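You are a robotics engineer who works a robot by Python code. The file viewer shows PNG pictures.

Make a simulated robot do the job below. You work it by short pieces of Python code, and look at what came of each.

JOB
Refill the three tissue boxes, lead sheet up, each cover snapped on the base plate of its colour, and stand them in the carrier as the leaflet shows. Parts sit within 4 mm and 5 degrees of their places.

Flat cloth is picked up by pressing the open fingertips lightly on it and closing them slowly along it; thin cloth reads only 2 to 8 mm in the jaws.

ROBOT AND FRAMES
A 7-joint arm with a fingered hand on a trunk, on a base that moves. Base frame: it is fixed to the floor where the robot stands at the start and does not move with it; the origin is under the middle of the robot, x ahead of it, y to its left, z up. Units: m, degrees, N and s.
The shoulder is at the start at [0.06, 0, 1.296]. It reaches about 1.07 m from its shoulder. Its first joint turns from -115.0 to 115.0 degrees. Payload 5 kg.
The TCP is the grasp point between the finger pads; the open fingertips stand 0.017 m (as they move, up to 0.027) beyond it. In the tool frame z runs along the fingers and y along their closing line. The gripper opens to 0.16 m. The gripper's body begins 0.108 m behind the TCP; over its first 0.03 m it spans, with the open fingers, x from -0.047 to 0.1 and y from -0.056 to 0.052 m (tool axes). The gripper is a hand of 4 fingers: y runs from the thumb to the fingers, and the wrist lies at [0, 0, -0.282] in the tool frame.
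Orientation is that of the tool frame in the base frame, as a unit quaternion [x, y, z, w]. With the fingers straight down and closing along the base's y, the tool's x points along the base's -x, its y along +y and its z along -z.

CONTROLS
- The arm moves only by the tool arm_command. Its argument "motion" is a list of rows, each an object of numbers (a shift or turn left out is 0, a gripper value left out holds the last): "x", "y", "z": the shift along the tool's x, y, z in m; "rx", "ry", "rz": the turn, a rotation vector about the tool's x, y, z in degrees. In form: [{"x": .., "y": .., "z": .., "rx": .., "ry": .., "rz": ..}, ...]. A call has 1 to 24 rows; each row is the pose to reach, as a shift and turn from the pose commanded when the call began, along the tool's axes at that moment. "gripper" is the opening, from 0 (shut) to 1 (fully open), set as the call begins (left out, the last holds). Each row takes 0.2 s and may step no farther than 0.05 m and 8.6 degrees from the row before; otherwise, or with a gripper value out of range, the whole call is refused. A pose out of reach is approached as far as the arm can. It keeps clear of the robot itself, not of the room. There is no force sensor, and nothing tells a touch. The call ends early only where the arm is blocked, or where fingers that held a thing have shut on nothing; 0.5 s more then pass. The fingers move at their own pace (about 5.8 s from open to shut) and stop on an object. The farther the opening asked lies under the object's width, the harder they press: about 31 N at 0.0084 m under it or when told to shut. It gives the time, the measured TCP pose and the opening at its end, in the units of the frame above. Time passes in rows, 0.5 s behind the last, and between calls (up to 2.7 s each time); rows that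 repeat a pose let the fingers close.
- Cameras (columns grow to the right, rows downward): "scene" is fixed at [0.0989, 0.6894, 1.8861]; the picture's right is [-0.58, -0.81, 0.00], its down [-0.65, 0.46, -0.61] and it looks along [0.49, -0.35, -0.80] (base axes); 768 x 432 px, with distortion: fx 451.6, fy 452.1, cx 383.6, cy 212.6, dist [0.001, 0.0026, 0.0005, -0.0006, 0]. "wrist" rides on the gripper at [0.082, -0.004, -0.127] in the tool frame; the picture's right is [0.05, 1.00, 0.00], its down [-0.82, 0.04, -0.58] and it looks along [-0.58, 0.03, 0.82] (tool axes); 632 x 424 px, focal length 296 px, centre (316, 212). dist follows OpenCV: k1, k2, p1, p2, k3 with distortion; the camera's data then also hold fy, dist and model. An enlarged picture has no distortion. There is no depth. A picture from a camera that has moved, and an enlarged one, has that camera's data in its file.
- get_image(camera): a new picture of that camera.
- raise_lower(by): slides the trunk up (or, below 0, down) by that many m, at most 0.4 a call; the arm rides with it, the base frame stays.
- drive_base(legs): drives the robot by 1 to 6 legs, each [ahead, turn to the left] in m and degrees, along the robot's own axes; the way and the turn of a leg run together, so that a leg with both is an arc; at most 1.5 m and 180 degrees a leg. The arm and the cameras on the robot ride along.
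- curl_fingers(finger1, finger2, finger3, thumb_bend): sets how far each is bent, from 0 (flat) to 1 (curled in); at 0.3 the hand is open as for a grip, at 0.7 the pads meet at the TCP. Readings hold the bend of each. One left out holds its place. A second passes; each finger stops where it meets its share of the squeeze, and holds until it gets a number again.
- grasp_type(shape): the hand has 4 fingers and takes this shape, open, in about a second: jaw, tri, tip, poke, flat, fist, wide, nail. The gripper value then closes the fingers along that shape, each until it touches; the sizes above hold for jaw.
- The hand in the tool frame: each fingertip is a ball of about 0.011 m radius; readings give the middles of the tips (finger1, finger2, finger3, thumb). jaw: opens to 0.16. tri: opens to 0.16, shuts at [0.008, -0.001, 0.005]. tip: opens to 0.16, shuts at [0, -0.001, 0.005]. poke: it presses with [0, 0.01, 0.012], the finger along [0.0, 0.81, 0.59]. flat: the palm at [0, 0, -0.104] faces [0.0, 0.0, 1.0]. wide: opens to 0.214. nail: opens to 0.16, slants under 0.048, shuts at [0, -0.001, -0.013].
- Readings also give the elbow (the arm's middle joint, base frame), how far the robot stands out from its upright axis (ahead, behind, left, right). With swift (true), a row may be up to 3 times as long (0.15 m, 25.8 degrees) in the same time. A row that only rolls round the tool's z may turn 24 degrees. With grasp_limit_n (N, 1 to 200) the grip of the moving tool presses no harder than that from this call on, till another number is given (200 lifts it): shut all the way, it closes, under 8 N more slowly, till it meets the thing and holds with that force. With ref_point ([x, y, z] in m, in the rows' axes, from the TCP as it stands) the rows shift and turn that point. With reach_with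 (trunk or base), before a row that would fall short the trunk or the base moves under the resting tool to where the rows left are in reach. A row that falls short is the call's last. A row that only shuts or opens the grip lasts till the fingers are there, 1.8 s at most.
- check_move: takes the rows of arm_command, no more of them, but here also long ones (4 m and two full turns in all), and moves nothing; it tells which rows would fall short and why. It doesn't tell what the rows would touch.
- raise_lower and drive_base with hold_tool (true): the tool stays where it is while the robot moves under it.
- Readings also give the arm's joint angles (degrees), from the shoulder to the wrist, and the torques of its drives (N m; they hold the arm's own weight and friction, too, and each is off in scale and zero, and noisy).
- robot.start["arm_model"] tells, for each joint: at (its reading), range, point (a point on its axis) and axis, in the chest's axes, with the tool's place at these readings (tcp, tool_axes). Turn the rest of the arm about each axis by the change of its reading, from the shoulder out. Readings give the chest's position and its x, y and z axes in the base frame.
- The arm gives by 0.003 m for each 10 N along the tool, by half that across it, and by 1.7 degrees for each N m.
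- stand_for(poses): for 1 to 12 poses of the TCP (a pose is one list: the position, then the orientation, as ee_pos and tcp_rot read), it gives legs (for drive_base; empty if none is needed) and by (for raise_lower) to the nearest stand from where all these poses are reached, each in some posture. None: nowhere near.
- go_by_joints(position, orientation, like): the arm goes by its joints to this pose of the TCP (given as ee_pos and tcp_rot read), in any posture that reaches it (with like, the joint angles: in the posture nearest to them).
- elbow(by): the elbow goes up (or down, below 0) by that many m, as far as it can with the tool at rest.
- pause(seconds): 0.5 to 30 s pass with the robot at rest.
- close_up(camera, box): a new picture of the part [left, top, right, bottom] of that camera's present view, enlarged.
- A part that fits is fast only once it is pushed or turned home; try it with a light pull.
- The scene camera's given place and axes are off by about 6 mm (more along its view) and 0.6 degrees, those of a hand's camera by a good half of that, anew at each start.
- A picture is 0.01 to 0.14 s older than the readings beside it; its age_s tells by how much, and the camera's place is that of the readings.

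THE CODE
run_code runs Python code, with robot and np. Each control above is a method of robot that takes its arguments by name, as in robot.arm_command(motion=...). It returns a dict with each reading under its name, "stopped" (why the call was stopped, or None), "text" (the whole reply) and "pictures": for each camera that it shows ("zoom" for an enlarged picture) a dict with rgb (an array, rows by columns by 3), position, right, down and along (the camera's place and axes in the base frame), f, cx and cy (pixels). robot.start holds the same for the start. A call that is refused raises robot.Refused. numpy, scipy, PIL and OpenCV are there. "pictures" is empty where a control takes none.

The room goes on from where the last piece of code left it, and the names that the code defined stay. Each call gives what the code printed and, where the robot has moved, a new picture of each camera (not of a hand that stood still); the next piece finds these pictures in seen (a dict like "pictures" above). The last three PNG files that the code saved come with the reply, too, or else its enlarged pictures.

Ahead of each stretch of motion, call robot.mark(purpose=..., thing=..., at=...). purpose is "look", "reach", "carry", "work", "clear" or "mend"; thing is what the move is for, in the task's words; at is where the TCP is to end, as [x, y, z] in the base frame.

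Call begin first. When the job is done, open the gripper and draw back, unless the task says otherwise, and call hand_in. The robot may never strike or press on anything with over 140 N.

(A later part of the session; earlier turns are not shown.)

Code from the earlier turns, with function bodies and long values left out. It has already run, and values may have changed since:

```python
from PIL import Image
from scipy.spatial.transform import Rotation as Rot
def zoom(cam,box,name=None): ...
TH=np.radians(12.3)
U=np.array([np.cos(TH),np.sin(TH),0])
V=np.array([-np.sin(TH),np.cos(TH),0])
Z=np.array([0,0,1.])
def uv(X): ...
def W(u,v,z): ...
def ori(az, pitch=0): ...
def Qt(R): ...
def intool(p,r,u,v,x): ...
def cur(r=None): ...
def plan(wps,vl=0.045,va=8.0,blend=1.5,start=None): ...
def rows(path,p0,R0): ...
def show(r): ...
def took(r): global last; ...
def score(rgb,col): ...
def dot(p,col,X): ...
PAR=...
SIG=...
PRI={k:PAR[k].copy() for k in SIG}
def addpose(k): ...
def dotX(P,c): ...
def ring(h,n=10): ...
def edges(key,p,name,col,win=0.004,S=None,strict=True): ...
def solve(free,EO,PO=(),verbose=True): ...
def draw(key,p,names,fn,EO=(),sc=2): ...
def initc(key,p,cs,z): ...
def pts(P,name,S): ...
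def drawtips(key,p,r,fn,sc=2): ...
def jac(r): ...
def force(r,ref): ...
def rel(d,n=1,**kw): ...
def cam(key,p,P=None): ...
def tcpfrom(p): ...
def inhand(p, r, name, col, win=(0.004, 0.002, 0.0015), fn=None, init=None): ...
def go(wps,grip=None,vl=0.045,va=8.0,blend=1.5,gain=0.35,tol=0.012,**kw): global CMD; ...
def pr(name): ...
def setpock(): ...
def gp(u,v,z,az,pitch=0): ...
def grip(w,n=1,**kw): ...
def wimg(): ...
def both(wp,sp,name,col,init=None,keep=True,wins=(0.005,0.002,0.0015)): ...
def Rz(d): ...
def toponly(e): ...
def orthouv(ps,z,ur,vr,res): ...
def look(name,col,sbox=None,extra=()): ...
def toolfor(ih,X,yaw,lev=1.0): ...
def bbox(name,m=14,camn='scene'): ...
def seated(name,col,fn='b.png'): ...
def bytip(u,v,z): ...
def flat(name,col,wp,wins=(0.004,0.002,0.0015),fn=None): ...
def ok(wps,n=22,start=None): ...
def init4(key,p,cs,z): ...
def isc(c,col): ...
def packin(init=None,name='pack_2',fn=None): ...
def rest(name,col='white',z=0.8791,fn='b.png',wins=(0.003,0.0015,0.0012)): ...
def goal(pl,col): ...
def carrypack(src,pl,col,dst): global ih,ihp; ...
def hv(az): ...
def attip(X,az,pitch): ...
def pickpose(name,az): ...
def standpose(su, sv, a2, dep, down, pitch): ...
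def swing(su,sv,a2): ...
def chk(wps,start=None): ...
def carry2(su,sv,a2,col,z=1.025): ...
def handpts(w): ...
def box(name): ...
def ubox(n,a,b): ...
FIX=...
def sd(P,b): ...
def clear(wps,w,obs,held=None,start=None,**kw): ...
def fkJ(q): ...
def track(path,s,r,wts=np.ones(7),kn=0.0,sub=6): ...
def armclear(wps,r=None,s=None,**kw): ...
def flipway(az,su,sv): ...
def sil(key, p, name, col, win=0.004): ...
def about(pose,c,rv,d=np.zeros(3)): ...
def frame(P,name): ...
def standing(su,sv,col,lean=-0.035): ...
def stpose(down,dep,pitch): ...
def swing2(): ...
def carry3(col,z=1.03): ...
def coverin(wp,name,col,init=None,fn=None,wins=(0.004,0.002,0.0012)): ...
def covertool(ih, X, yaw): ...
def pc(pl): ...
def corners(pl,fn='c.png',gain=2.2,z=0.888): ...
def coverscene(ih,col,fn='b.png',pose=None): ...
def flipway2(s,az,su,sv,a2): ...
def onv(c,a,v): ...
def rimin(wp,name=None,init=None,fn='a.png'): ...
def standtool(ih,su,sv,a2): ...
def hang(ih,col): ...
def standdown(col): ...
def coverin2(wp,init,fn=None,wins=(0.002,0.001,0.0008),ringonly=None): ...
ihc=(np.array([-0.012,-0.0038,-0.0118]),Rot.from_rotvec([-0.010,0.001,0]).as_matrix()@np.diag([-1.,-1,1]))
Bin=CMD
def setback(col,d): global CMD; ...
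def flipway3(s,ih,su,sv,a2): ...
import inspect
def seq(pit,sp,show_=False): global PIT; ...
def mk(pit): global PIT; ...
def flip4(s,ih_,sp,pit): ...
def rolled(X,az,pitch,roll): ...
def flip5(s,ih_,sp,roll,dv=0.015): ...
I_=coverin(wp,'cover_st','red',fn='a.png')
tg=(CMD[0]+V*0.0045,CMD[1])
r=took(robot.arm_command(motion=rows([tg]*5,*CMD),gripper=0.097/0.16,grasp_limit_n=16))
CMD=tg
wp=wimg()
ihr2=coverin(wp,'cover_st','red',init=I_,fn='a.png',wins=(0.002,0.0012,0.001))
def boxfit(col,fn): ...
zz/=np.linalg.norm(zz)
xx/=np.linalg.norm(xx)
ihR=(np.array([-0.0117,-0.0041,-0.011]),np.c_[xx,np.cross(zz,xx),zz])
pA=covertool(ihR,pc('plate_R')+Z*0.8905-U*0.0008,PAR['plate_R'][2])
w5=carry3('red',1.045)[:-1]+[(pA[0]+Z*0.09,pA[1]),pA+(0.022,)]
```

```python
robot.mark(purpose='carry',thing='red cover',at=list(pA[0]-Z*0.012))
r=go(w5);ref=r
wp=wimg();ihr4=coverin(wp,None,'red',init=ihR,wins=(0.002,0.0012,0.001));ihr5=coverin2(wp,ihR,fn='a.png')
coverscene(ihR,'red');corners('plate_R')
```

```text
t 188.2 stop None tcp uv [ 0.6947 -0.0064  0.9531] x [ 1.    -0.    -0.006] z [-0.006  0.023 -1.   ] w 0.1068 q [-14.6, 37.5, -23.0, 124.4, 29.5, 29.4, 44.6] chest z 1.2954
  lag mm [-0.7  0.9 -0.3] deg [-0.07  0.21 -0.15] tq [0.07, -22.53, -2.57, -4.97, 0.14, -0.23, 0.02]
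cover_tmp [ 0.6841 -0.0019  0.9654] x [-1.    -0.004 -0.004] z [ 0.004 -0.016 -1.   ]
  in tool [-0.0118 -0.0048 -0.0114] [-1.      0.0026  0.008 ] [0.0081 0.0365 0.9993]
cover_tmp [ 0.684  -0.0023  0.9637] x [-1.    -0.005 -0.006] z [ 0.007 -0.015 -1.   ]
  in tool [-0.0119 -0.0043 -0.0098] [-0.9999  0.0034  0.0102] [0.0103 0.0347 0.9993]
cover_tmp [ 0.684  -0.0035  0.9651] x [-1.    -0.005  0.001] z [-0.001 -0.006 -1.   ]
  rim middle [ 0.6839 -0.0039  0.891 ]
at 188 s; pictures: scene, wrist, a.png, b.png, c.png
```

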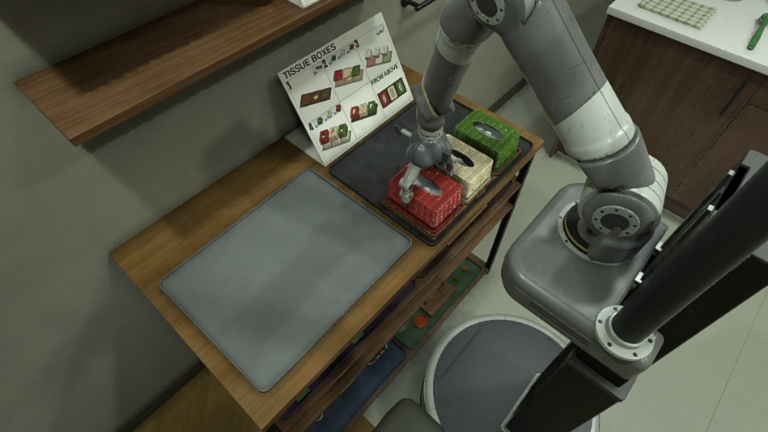

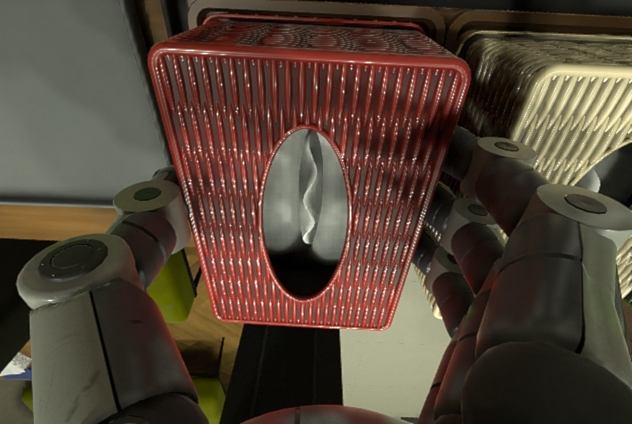

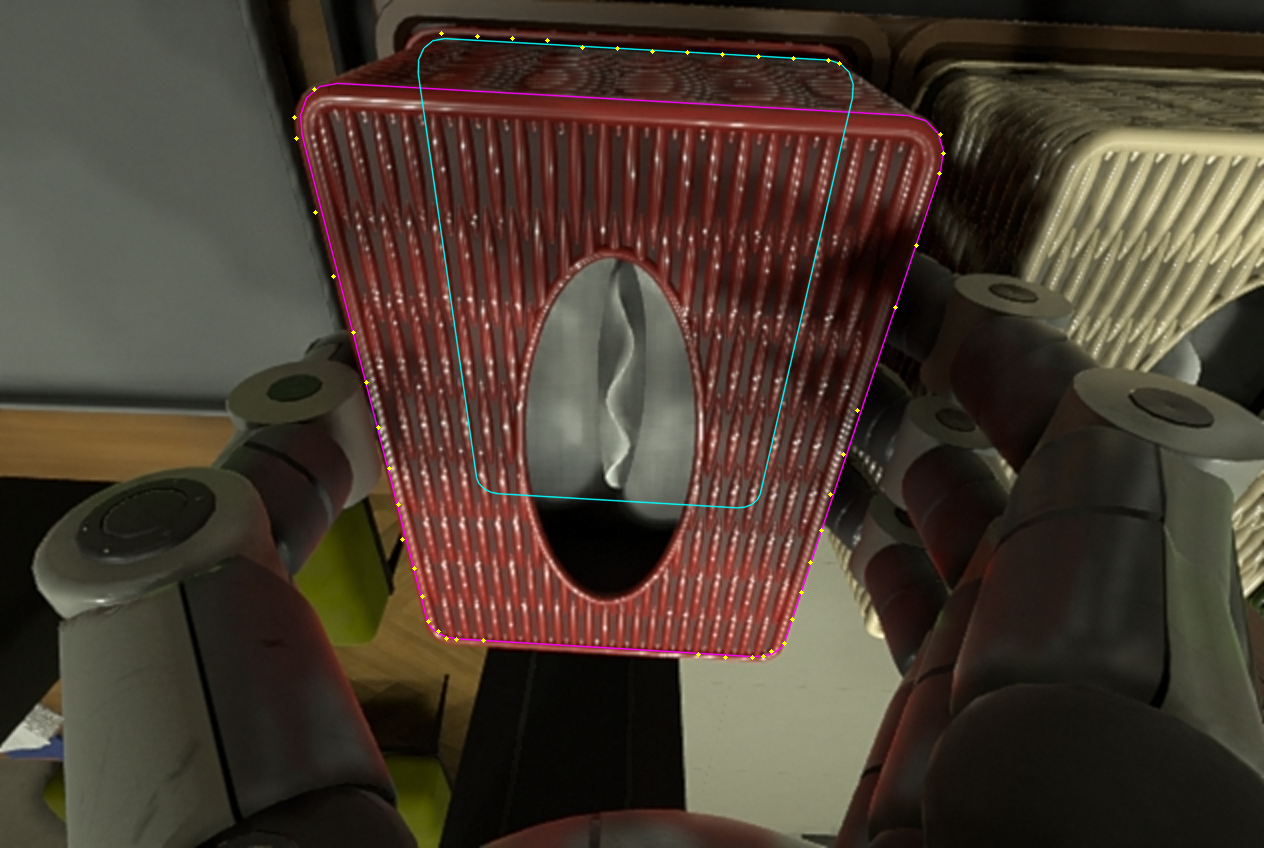

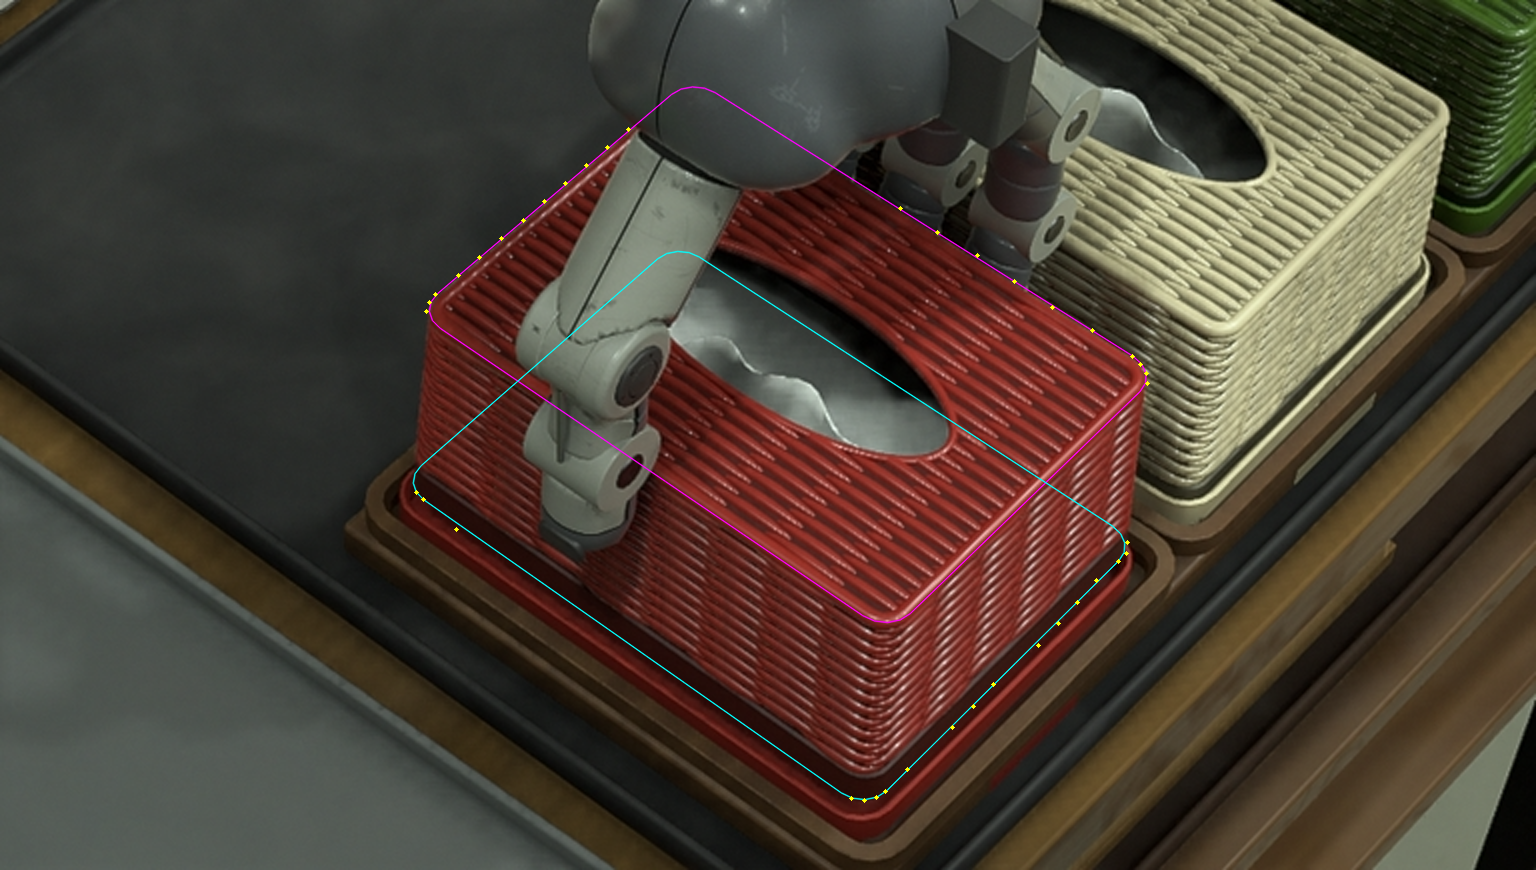

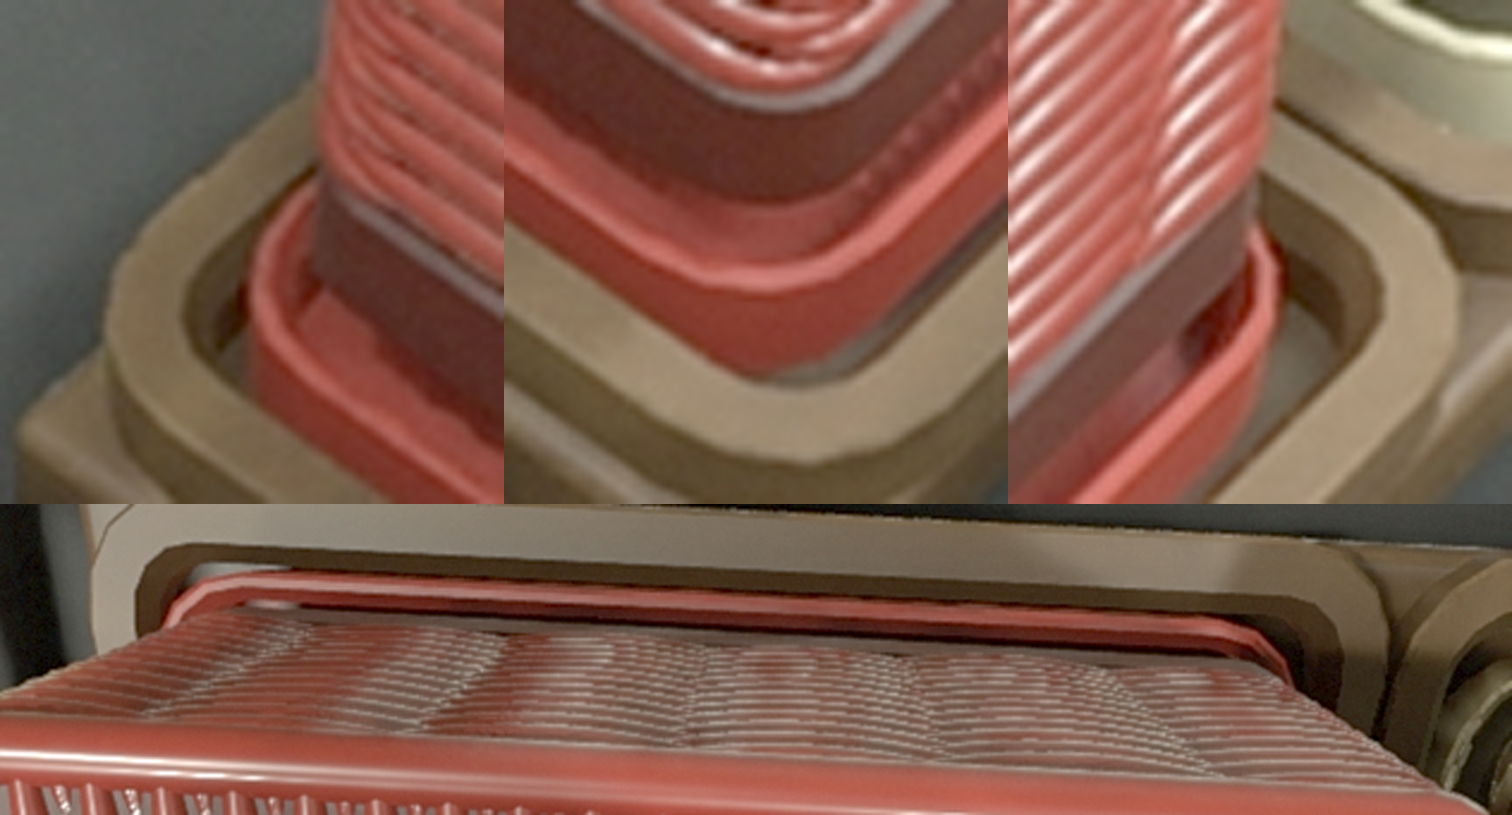

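```python
rc=W(0.6839,-0.0039,0.891);rv=U*0.008+Z*0.005
r=go([about(CMD,rc,rv,W(0.0005,0.0004,-0.003))+(0.004,),about(CMD,rc,rv,W(0.0005,0.0004,-0.0094))+(0.004,)],blend=0.6,gain=0);print(force(r,ref))
Bin=CMD
corners('plate_R');p=zoom('scene',[370,105,550,245],'b.png')
```

```text
t 189.1 stop None tcp uv [ 0.6949 -0.0078  0.9454] x [ 1.    0.01 -0.  ] z [-0.001  0.032 -0.999] w 0.1067 q [-12.5, 38.5, -21.1, 124.0, 30.9, 28.3, 42.8] chest z 1.2955
  lag mm [-0.8 -0.8  1.5] deg [ 0.04 -0.16  0.18] tq [-0.25, -21.75, -2.4, -5.38, 0.13, -0.32, -0.04]
[-1.3 -0.2  2.9]
at 189 s; pictures: scene, wrist, c.png, b.png
```

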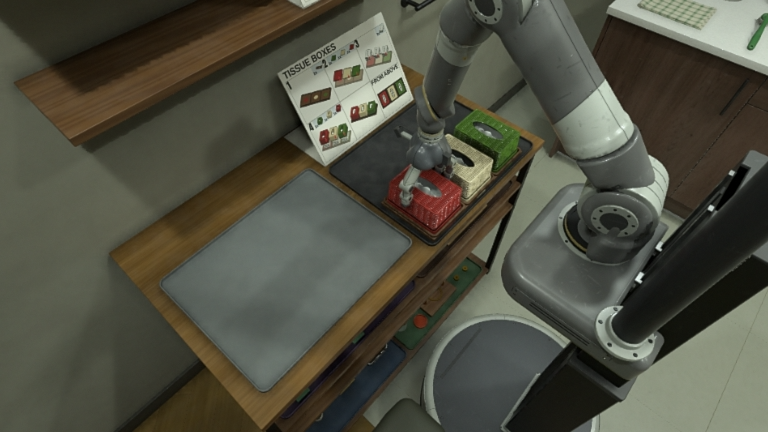

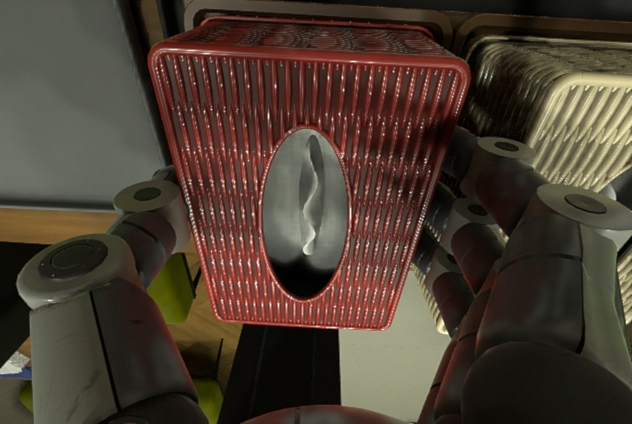

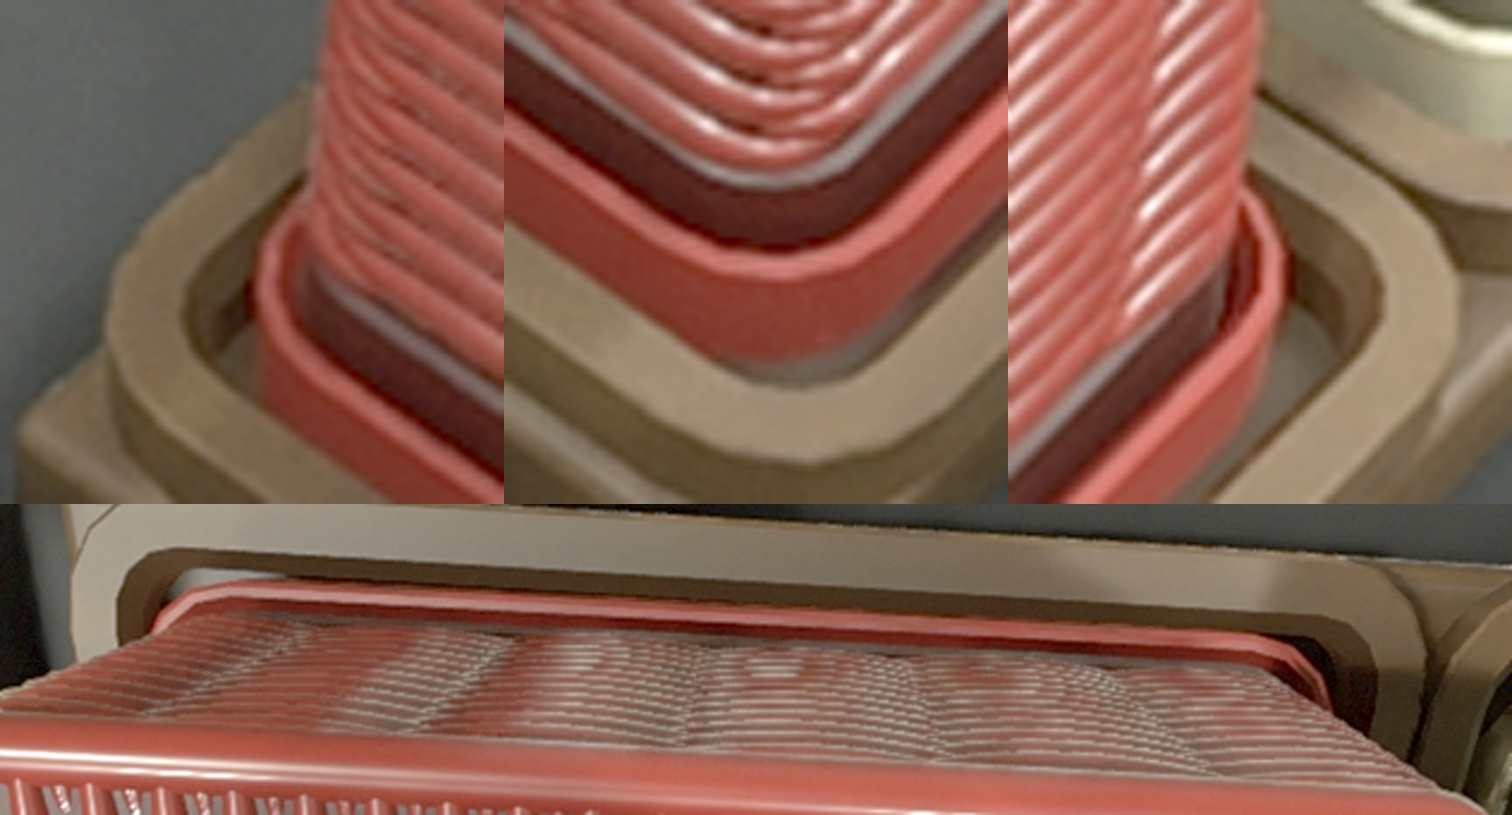

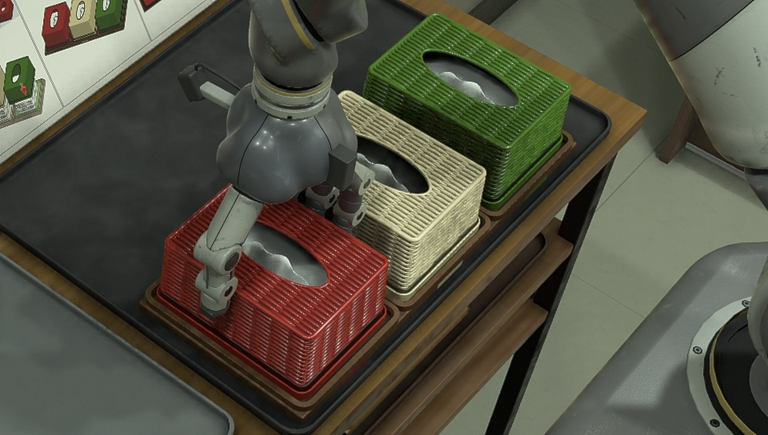

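```python
Bin=(Bin[0]+V*0.0008,Bin[1])
robot.mark(purpose='work',thing='red cover',at=list(Bin[0]-Z*0.003))
r=go([(Bin[0]-Z*0.001,Bin[1],0.003),(Bin[0]-Z*0.012,Bin[1],0.005)],grip=0.095,grasp_limit_n=28,blend=0.6,gain=0,tol=0.02);print(force(r,ref),r['fingertips'])
corners('plate_R');p=zoom('scene',[370,105,550,245],'b.png')
```

```text
t 190.2 stop None tcp uv [ 0.6946 -0.0061  0.9418] x [1.    0.006 0.002] z [ 0.002  0.034 -0.999] w 0.1051 q [-12.2, 39.1, -20.7, 123.8, 31.6, 27.7, 42.6] chest z 1.2954
  lag mm [-1.   0.1  9.9] deg [ 0.14 -0.28 -0.05] tq [-0.61, -12.37, -0.29, -3.21, 0.29, -0.58, 0.05]
[-4.1 -0.7 28. ] [[0.0303, 0.0621, 0.0057], [0.0, 0.0613, 0.0062], [-0.0303, 0.0618, 0.0068], [0.0008, -0.0707, 0.0046]]
at 190 s; pictures: scene, wrist, c.png, b.png
```

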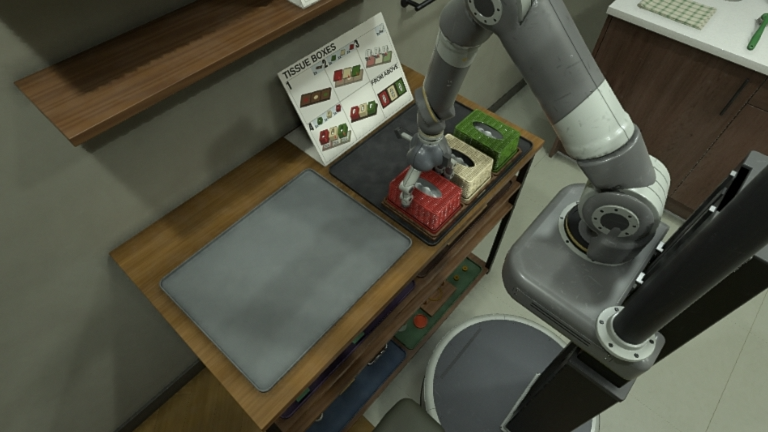

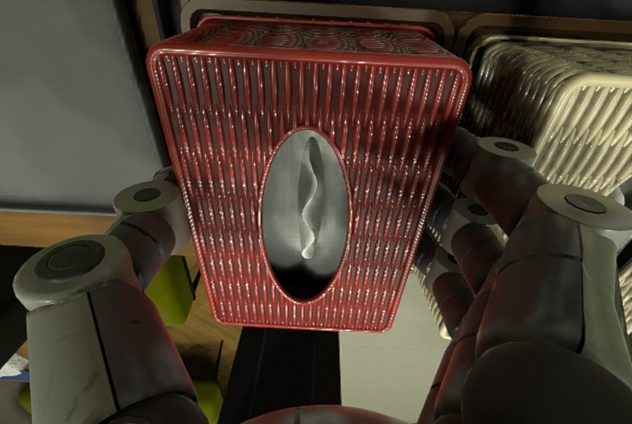

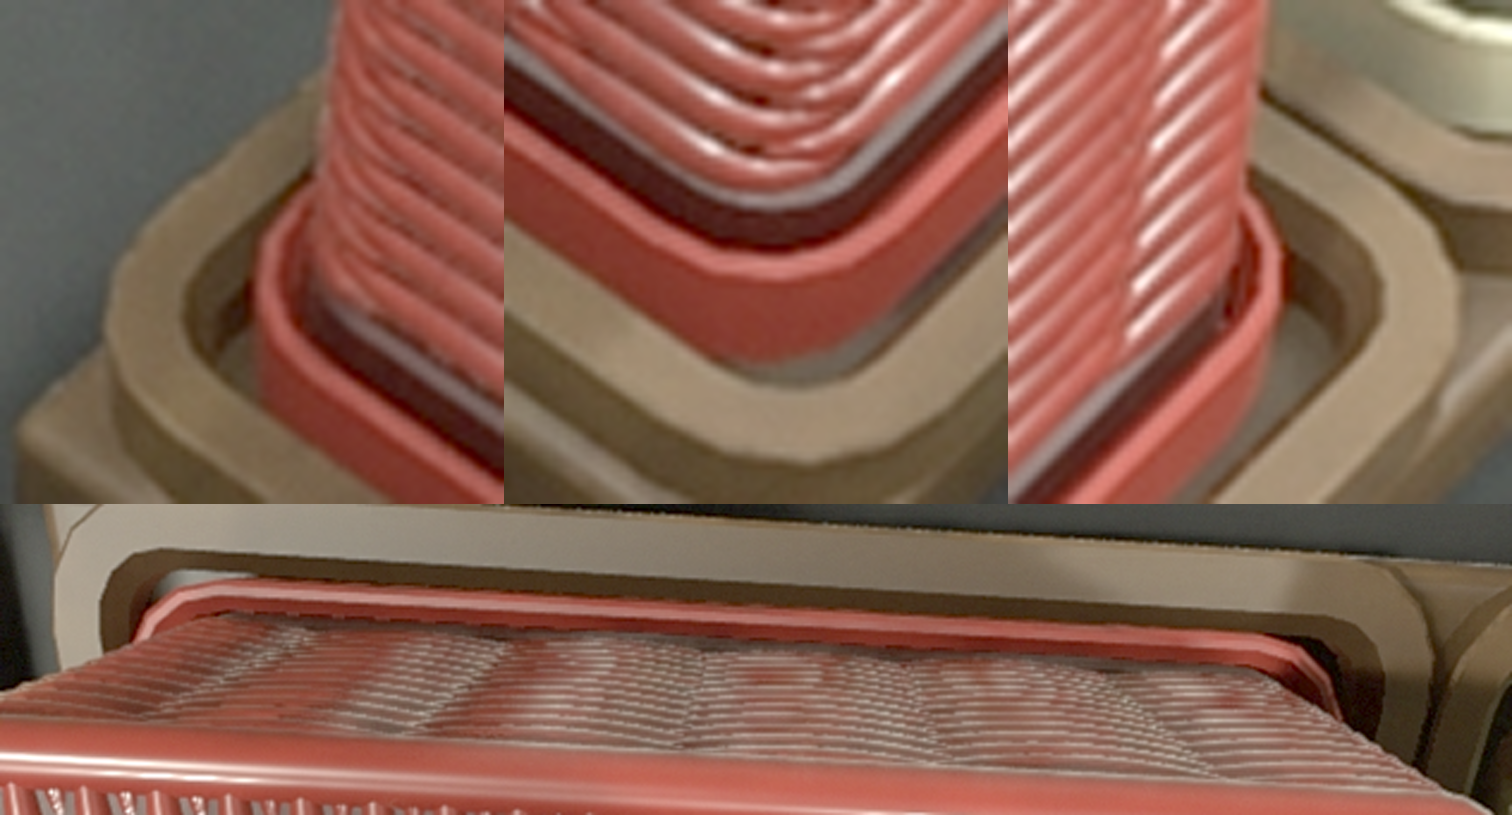

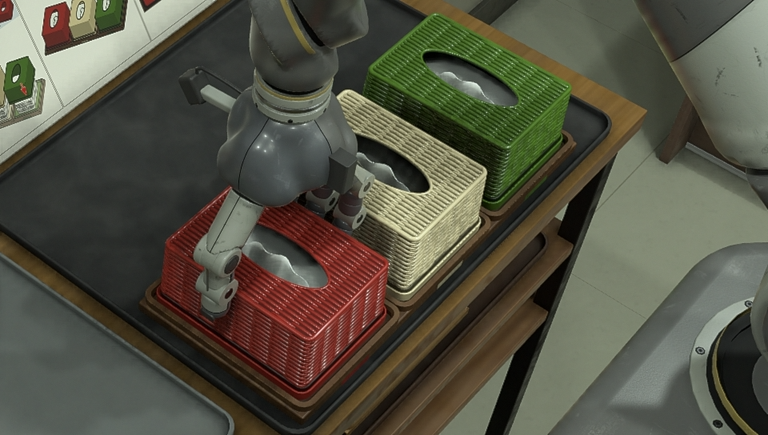

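```python
r=go([(Bin[0]-Z*0.002,Bin[1],0.006),(Bin[0]+Z*0.003+V*0.0008-U*0.0008,Bin[1],0.004)],blend=0.6,gain=0,tol=0.02);print(force(r,ref),r['fingertips'])
corners('plate_R');p=zoom('scene',[370,105,550,245],'b.png')
```

```text
t 191.3 stop None tcp uv [ 0.6949 -0.006   0.9464] x [ 1.     0.008 -0.001] z [-0.001  0.03  -1.   ] w 0.1045 q [-12.8, 38.1, -21.3, 124.3, 30.7, 28.5, 42.9] chest z 1.295
  lag mm [ 0.  -0.5 -0.5] deg [-0.07 -0.15  0.07] tq [-0.34, -22.24, -2.4, -4.69, 0.14, -0.14, 0.0]
[ 0.3 -0.5  0.5] [[0.0303, 0.0621, 0.0057], [0.0, 0.0613, 0.0062], [-0.0303, 0.0618, 0.0068], [-0.0007, -0.0714, 0.0043]]
at 191 s; pictures: scene, wrist, c.png, b.png
```

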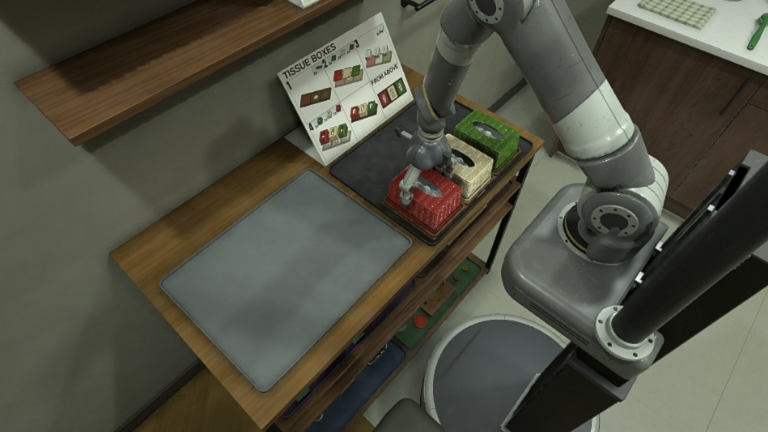

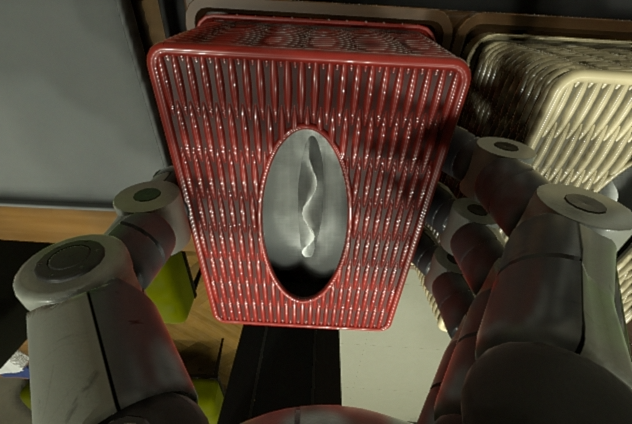

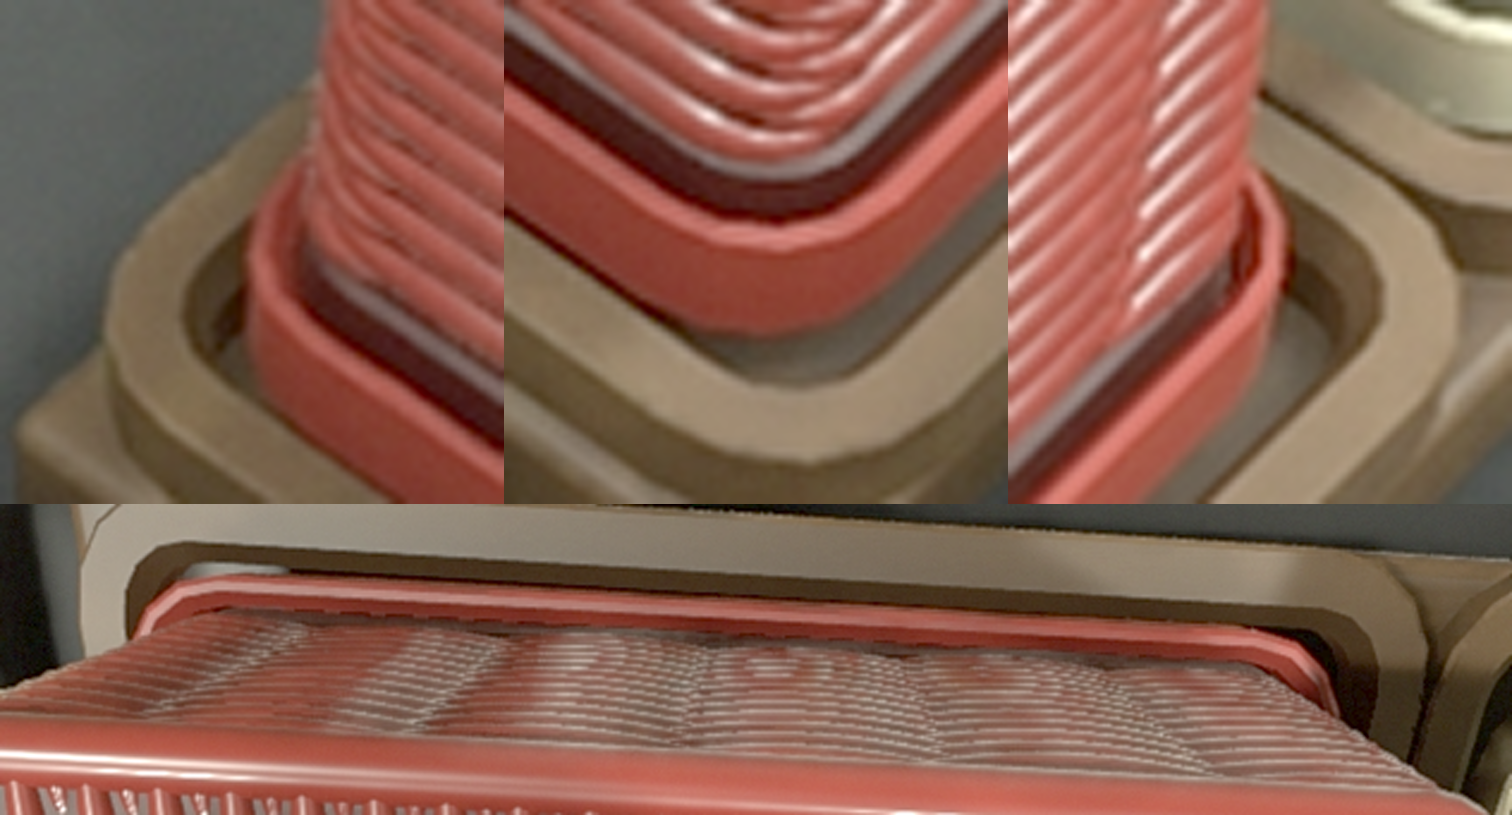

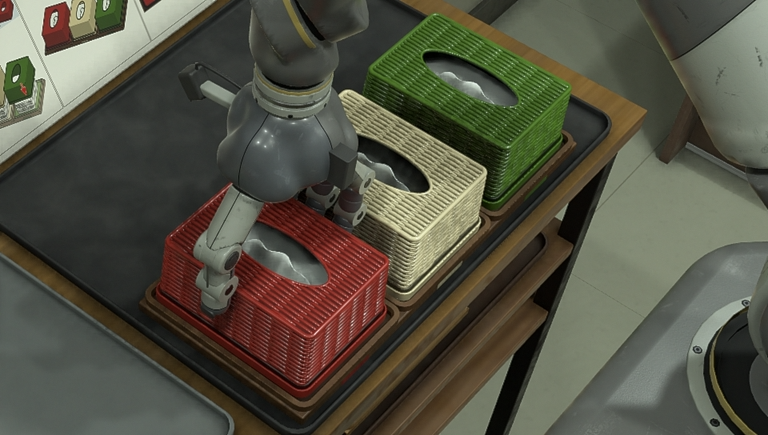

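```python
tg=Bin[0]+W(-0.0024,0.0004,-0.0022)
robot.mark(purpose='carry',thing='red tissue box',at=list(tg))
r=go([(tg+Z*0.003,Bin[1],0.004),(tg,Bin[1],0.004)],blend=0.6,gain=0);print(force(r,ref))
robot.mark(purpose='clear',thing='red tissue box',at=list(tg+Z*0.16))
r=took(robot.curl_fingers(finger1=0.438,finger2=0.438,finger3=0.438,thumb_bend=0.36));print(r['fingertips'],r['bend'],force(r,ref))
CMD=((CMD[0]+cur()[0])/2,CMD[1])
corners('plate_R');p=zoom('scene',[370,105,550,245],'b.png')
```

```text
t 192.1 stop None tcp uv [ 0.6938 -0.0069  0.9423] x [ 1.     0.008 -0.   ] z [-0.001  0.032 -0.999] w 0.1045 q [-12.3, 38.6, -20.8, 124.3, 31.5, 27.7, 42.6] chest z 1.2952
  lag mm [ 0.5 -1.   0.6] deg [ 0.04 -0.16  0.07] tq [-0.82, -20.96, -2.85, -5.38, -0.04, -0.17, 0.04]
[-1.6 -0.1  4.7]
t 193.5 stop None tcp uv [ 0.6935 -0.0068  0.9418] x [ 1.     0.008 -0.   ] z [-0.     0.034 -0.999] w 0.1381 q [-12.3, 38.7, -20.7, 124.4, 31.5, 27.6, 42.6] chest z 1.2951
[[0.03, 0.0649, 0.0068], [0.0013, 0.0647, 0.0063], [-0.0297, 0.065, 0.0066], [-0.0004, -0.0854, 0.0029]] [0.43, 0.43, 0.43, 0.37] [0.5 0.5 2.1]
at 194 s; pictures: scene, wrist, c.png, b.png
```

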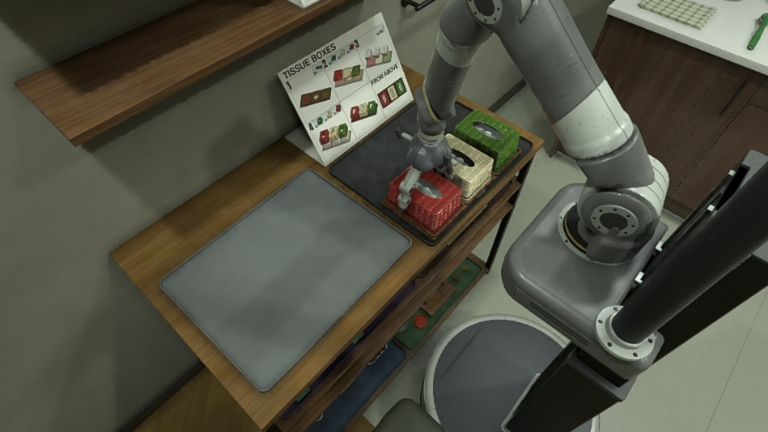

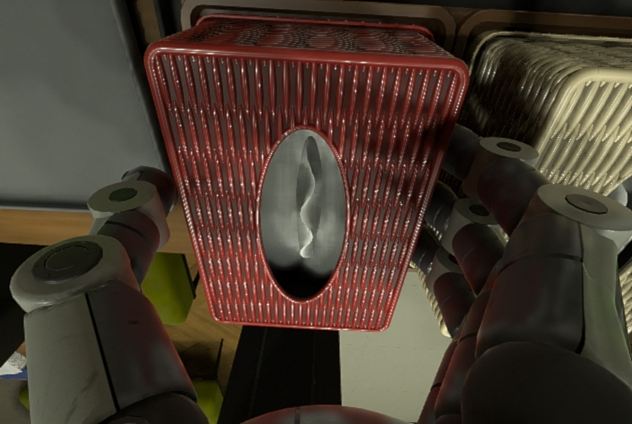

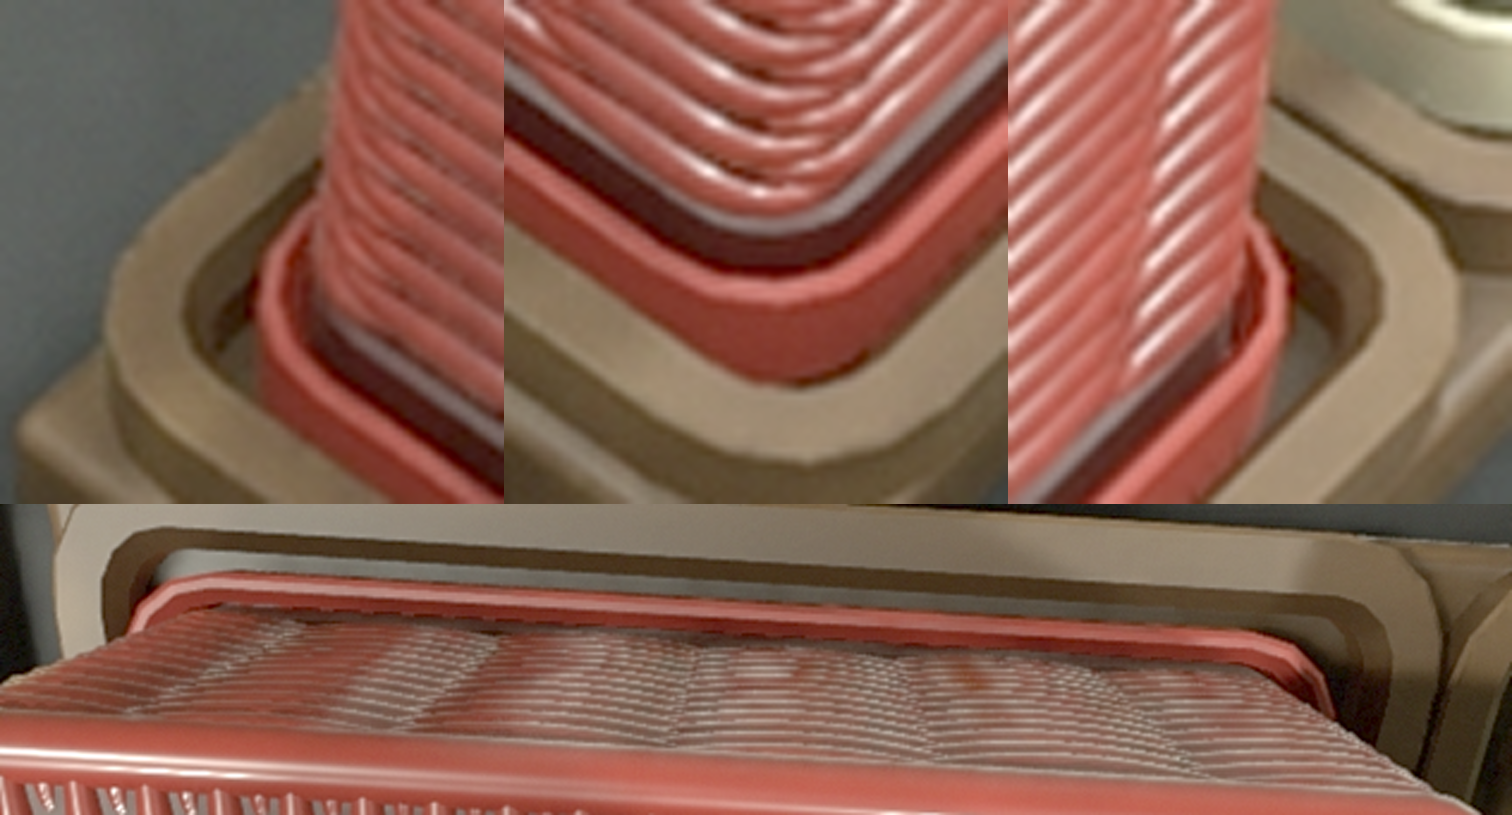

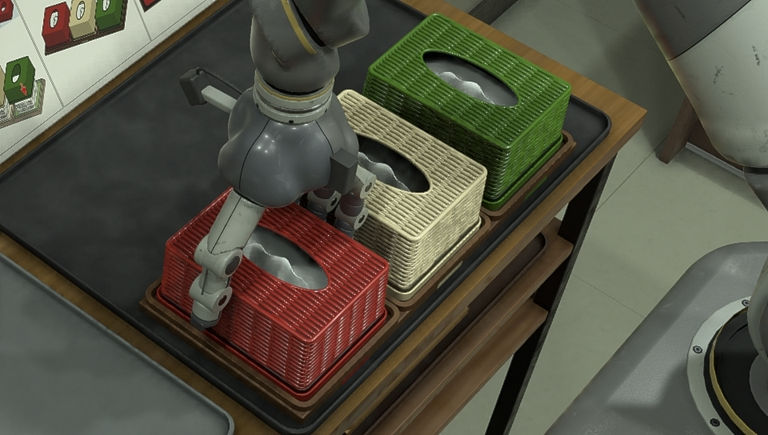

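```python
fin=gp(0.72,-0.09,1.12,0)
robot.mark(purpose='clear',thing='red tissue box',at=list(fin[0]))
r=go([(CMD[0]+Z*0.018+V*0.0008,CMD[1],0.008),(CMD[0]+Z*0.05+V*0.001,CMD[1],0.025)],blend=0.8)
w9=[(CMD[0]+Z*0.04,CMD[1]),fin];clear(w9,0.16,FIX);assert ok(w9)
r=go(w9,grip=0.16)
p=zoom('scene',[370,105,550,245]);Image.fromarray(p['rgb']).resize((p['rgb'].shape[1]*2,p['rgb'].shape[0]*2),Image.BICUBIC).save('b.png')
wp=wimg();Image.fromarray(wp['rgb']).resize((1580,1060),Image.BICUBIC).save('a.png')
```

```text
t 195.0 stop None tcp uv [ 0.6931 -0.005   0.9903] x [ 1.    0.01 -0.  ] z [-0.001  0.034 -0.999] w 0.1348 q [-17.1, 32.5, -26.4, 125.3, 24.6, 34.2, 45.7] chest z 1.2951
  lag mm [-0.3  0.4 -1.4] deg [ 0.15 -0.17  0.18] tq [-0.14, -20.38, -2.79, -5.62, -0.04, -0.05, 0.04]
6 rows {'packs': (0.025, 0), 'bbox': (0.018, 0)}
every row is in reach
t 196.7 stop None tcp uv [ 0.7199 -0.0913  1.1201] x [ 1.    -0.     0.001] z [ 0.001  0.006 -1.   ] w 0.1603 q [-17.1, 22.5, -37.9, 116.0, 4.0, 55.6, 44.1] chest z 1.2951
  lag mm [-0.1 -1.3  0.1] deg [ 0.34 -0.04 -0.01] tq [-0.18, -17.29, -2.98, -8.18, -0.13, -0.18, 0.09]
at 197 s; pictures: scene, wrist, b.png, a.png
```

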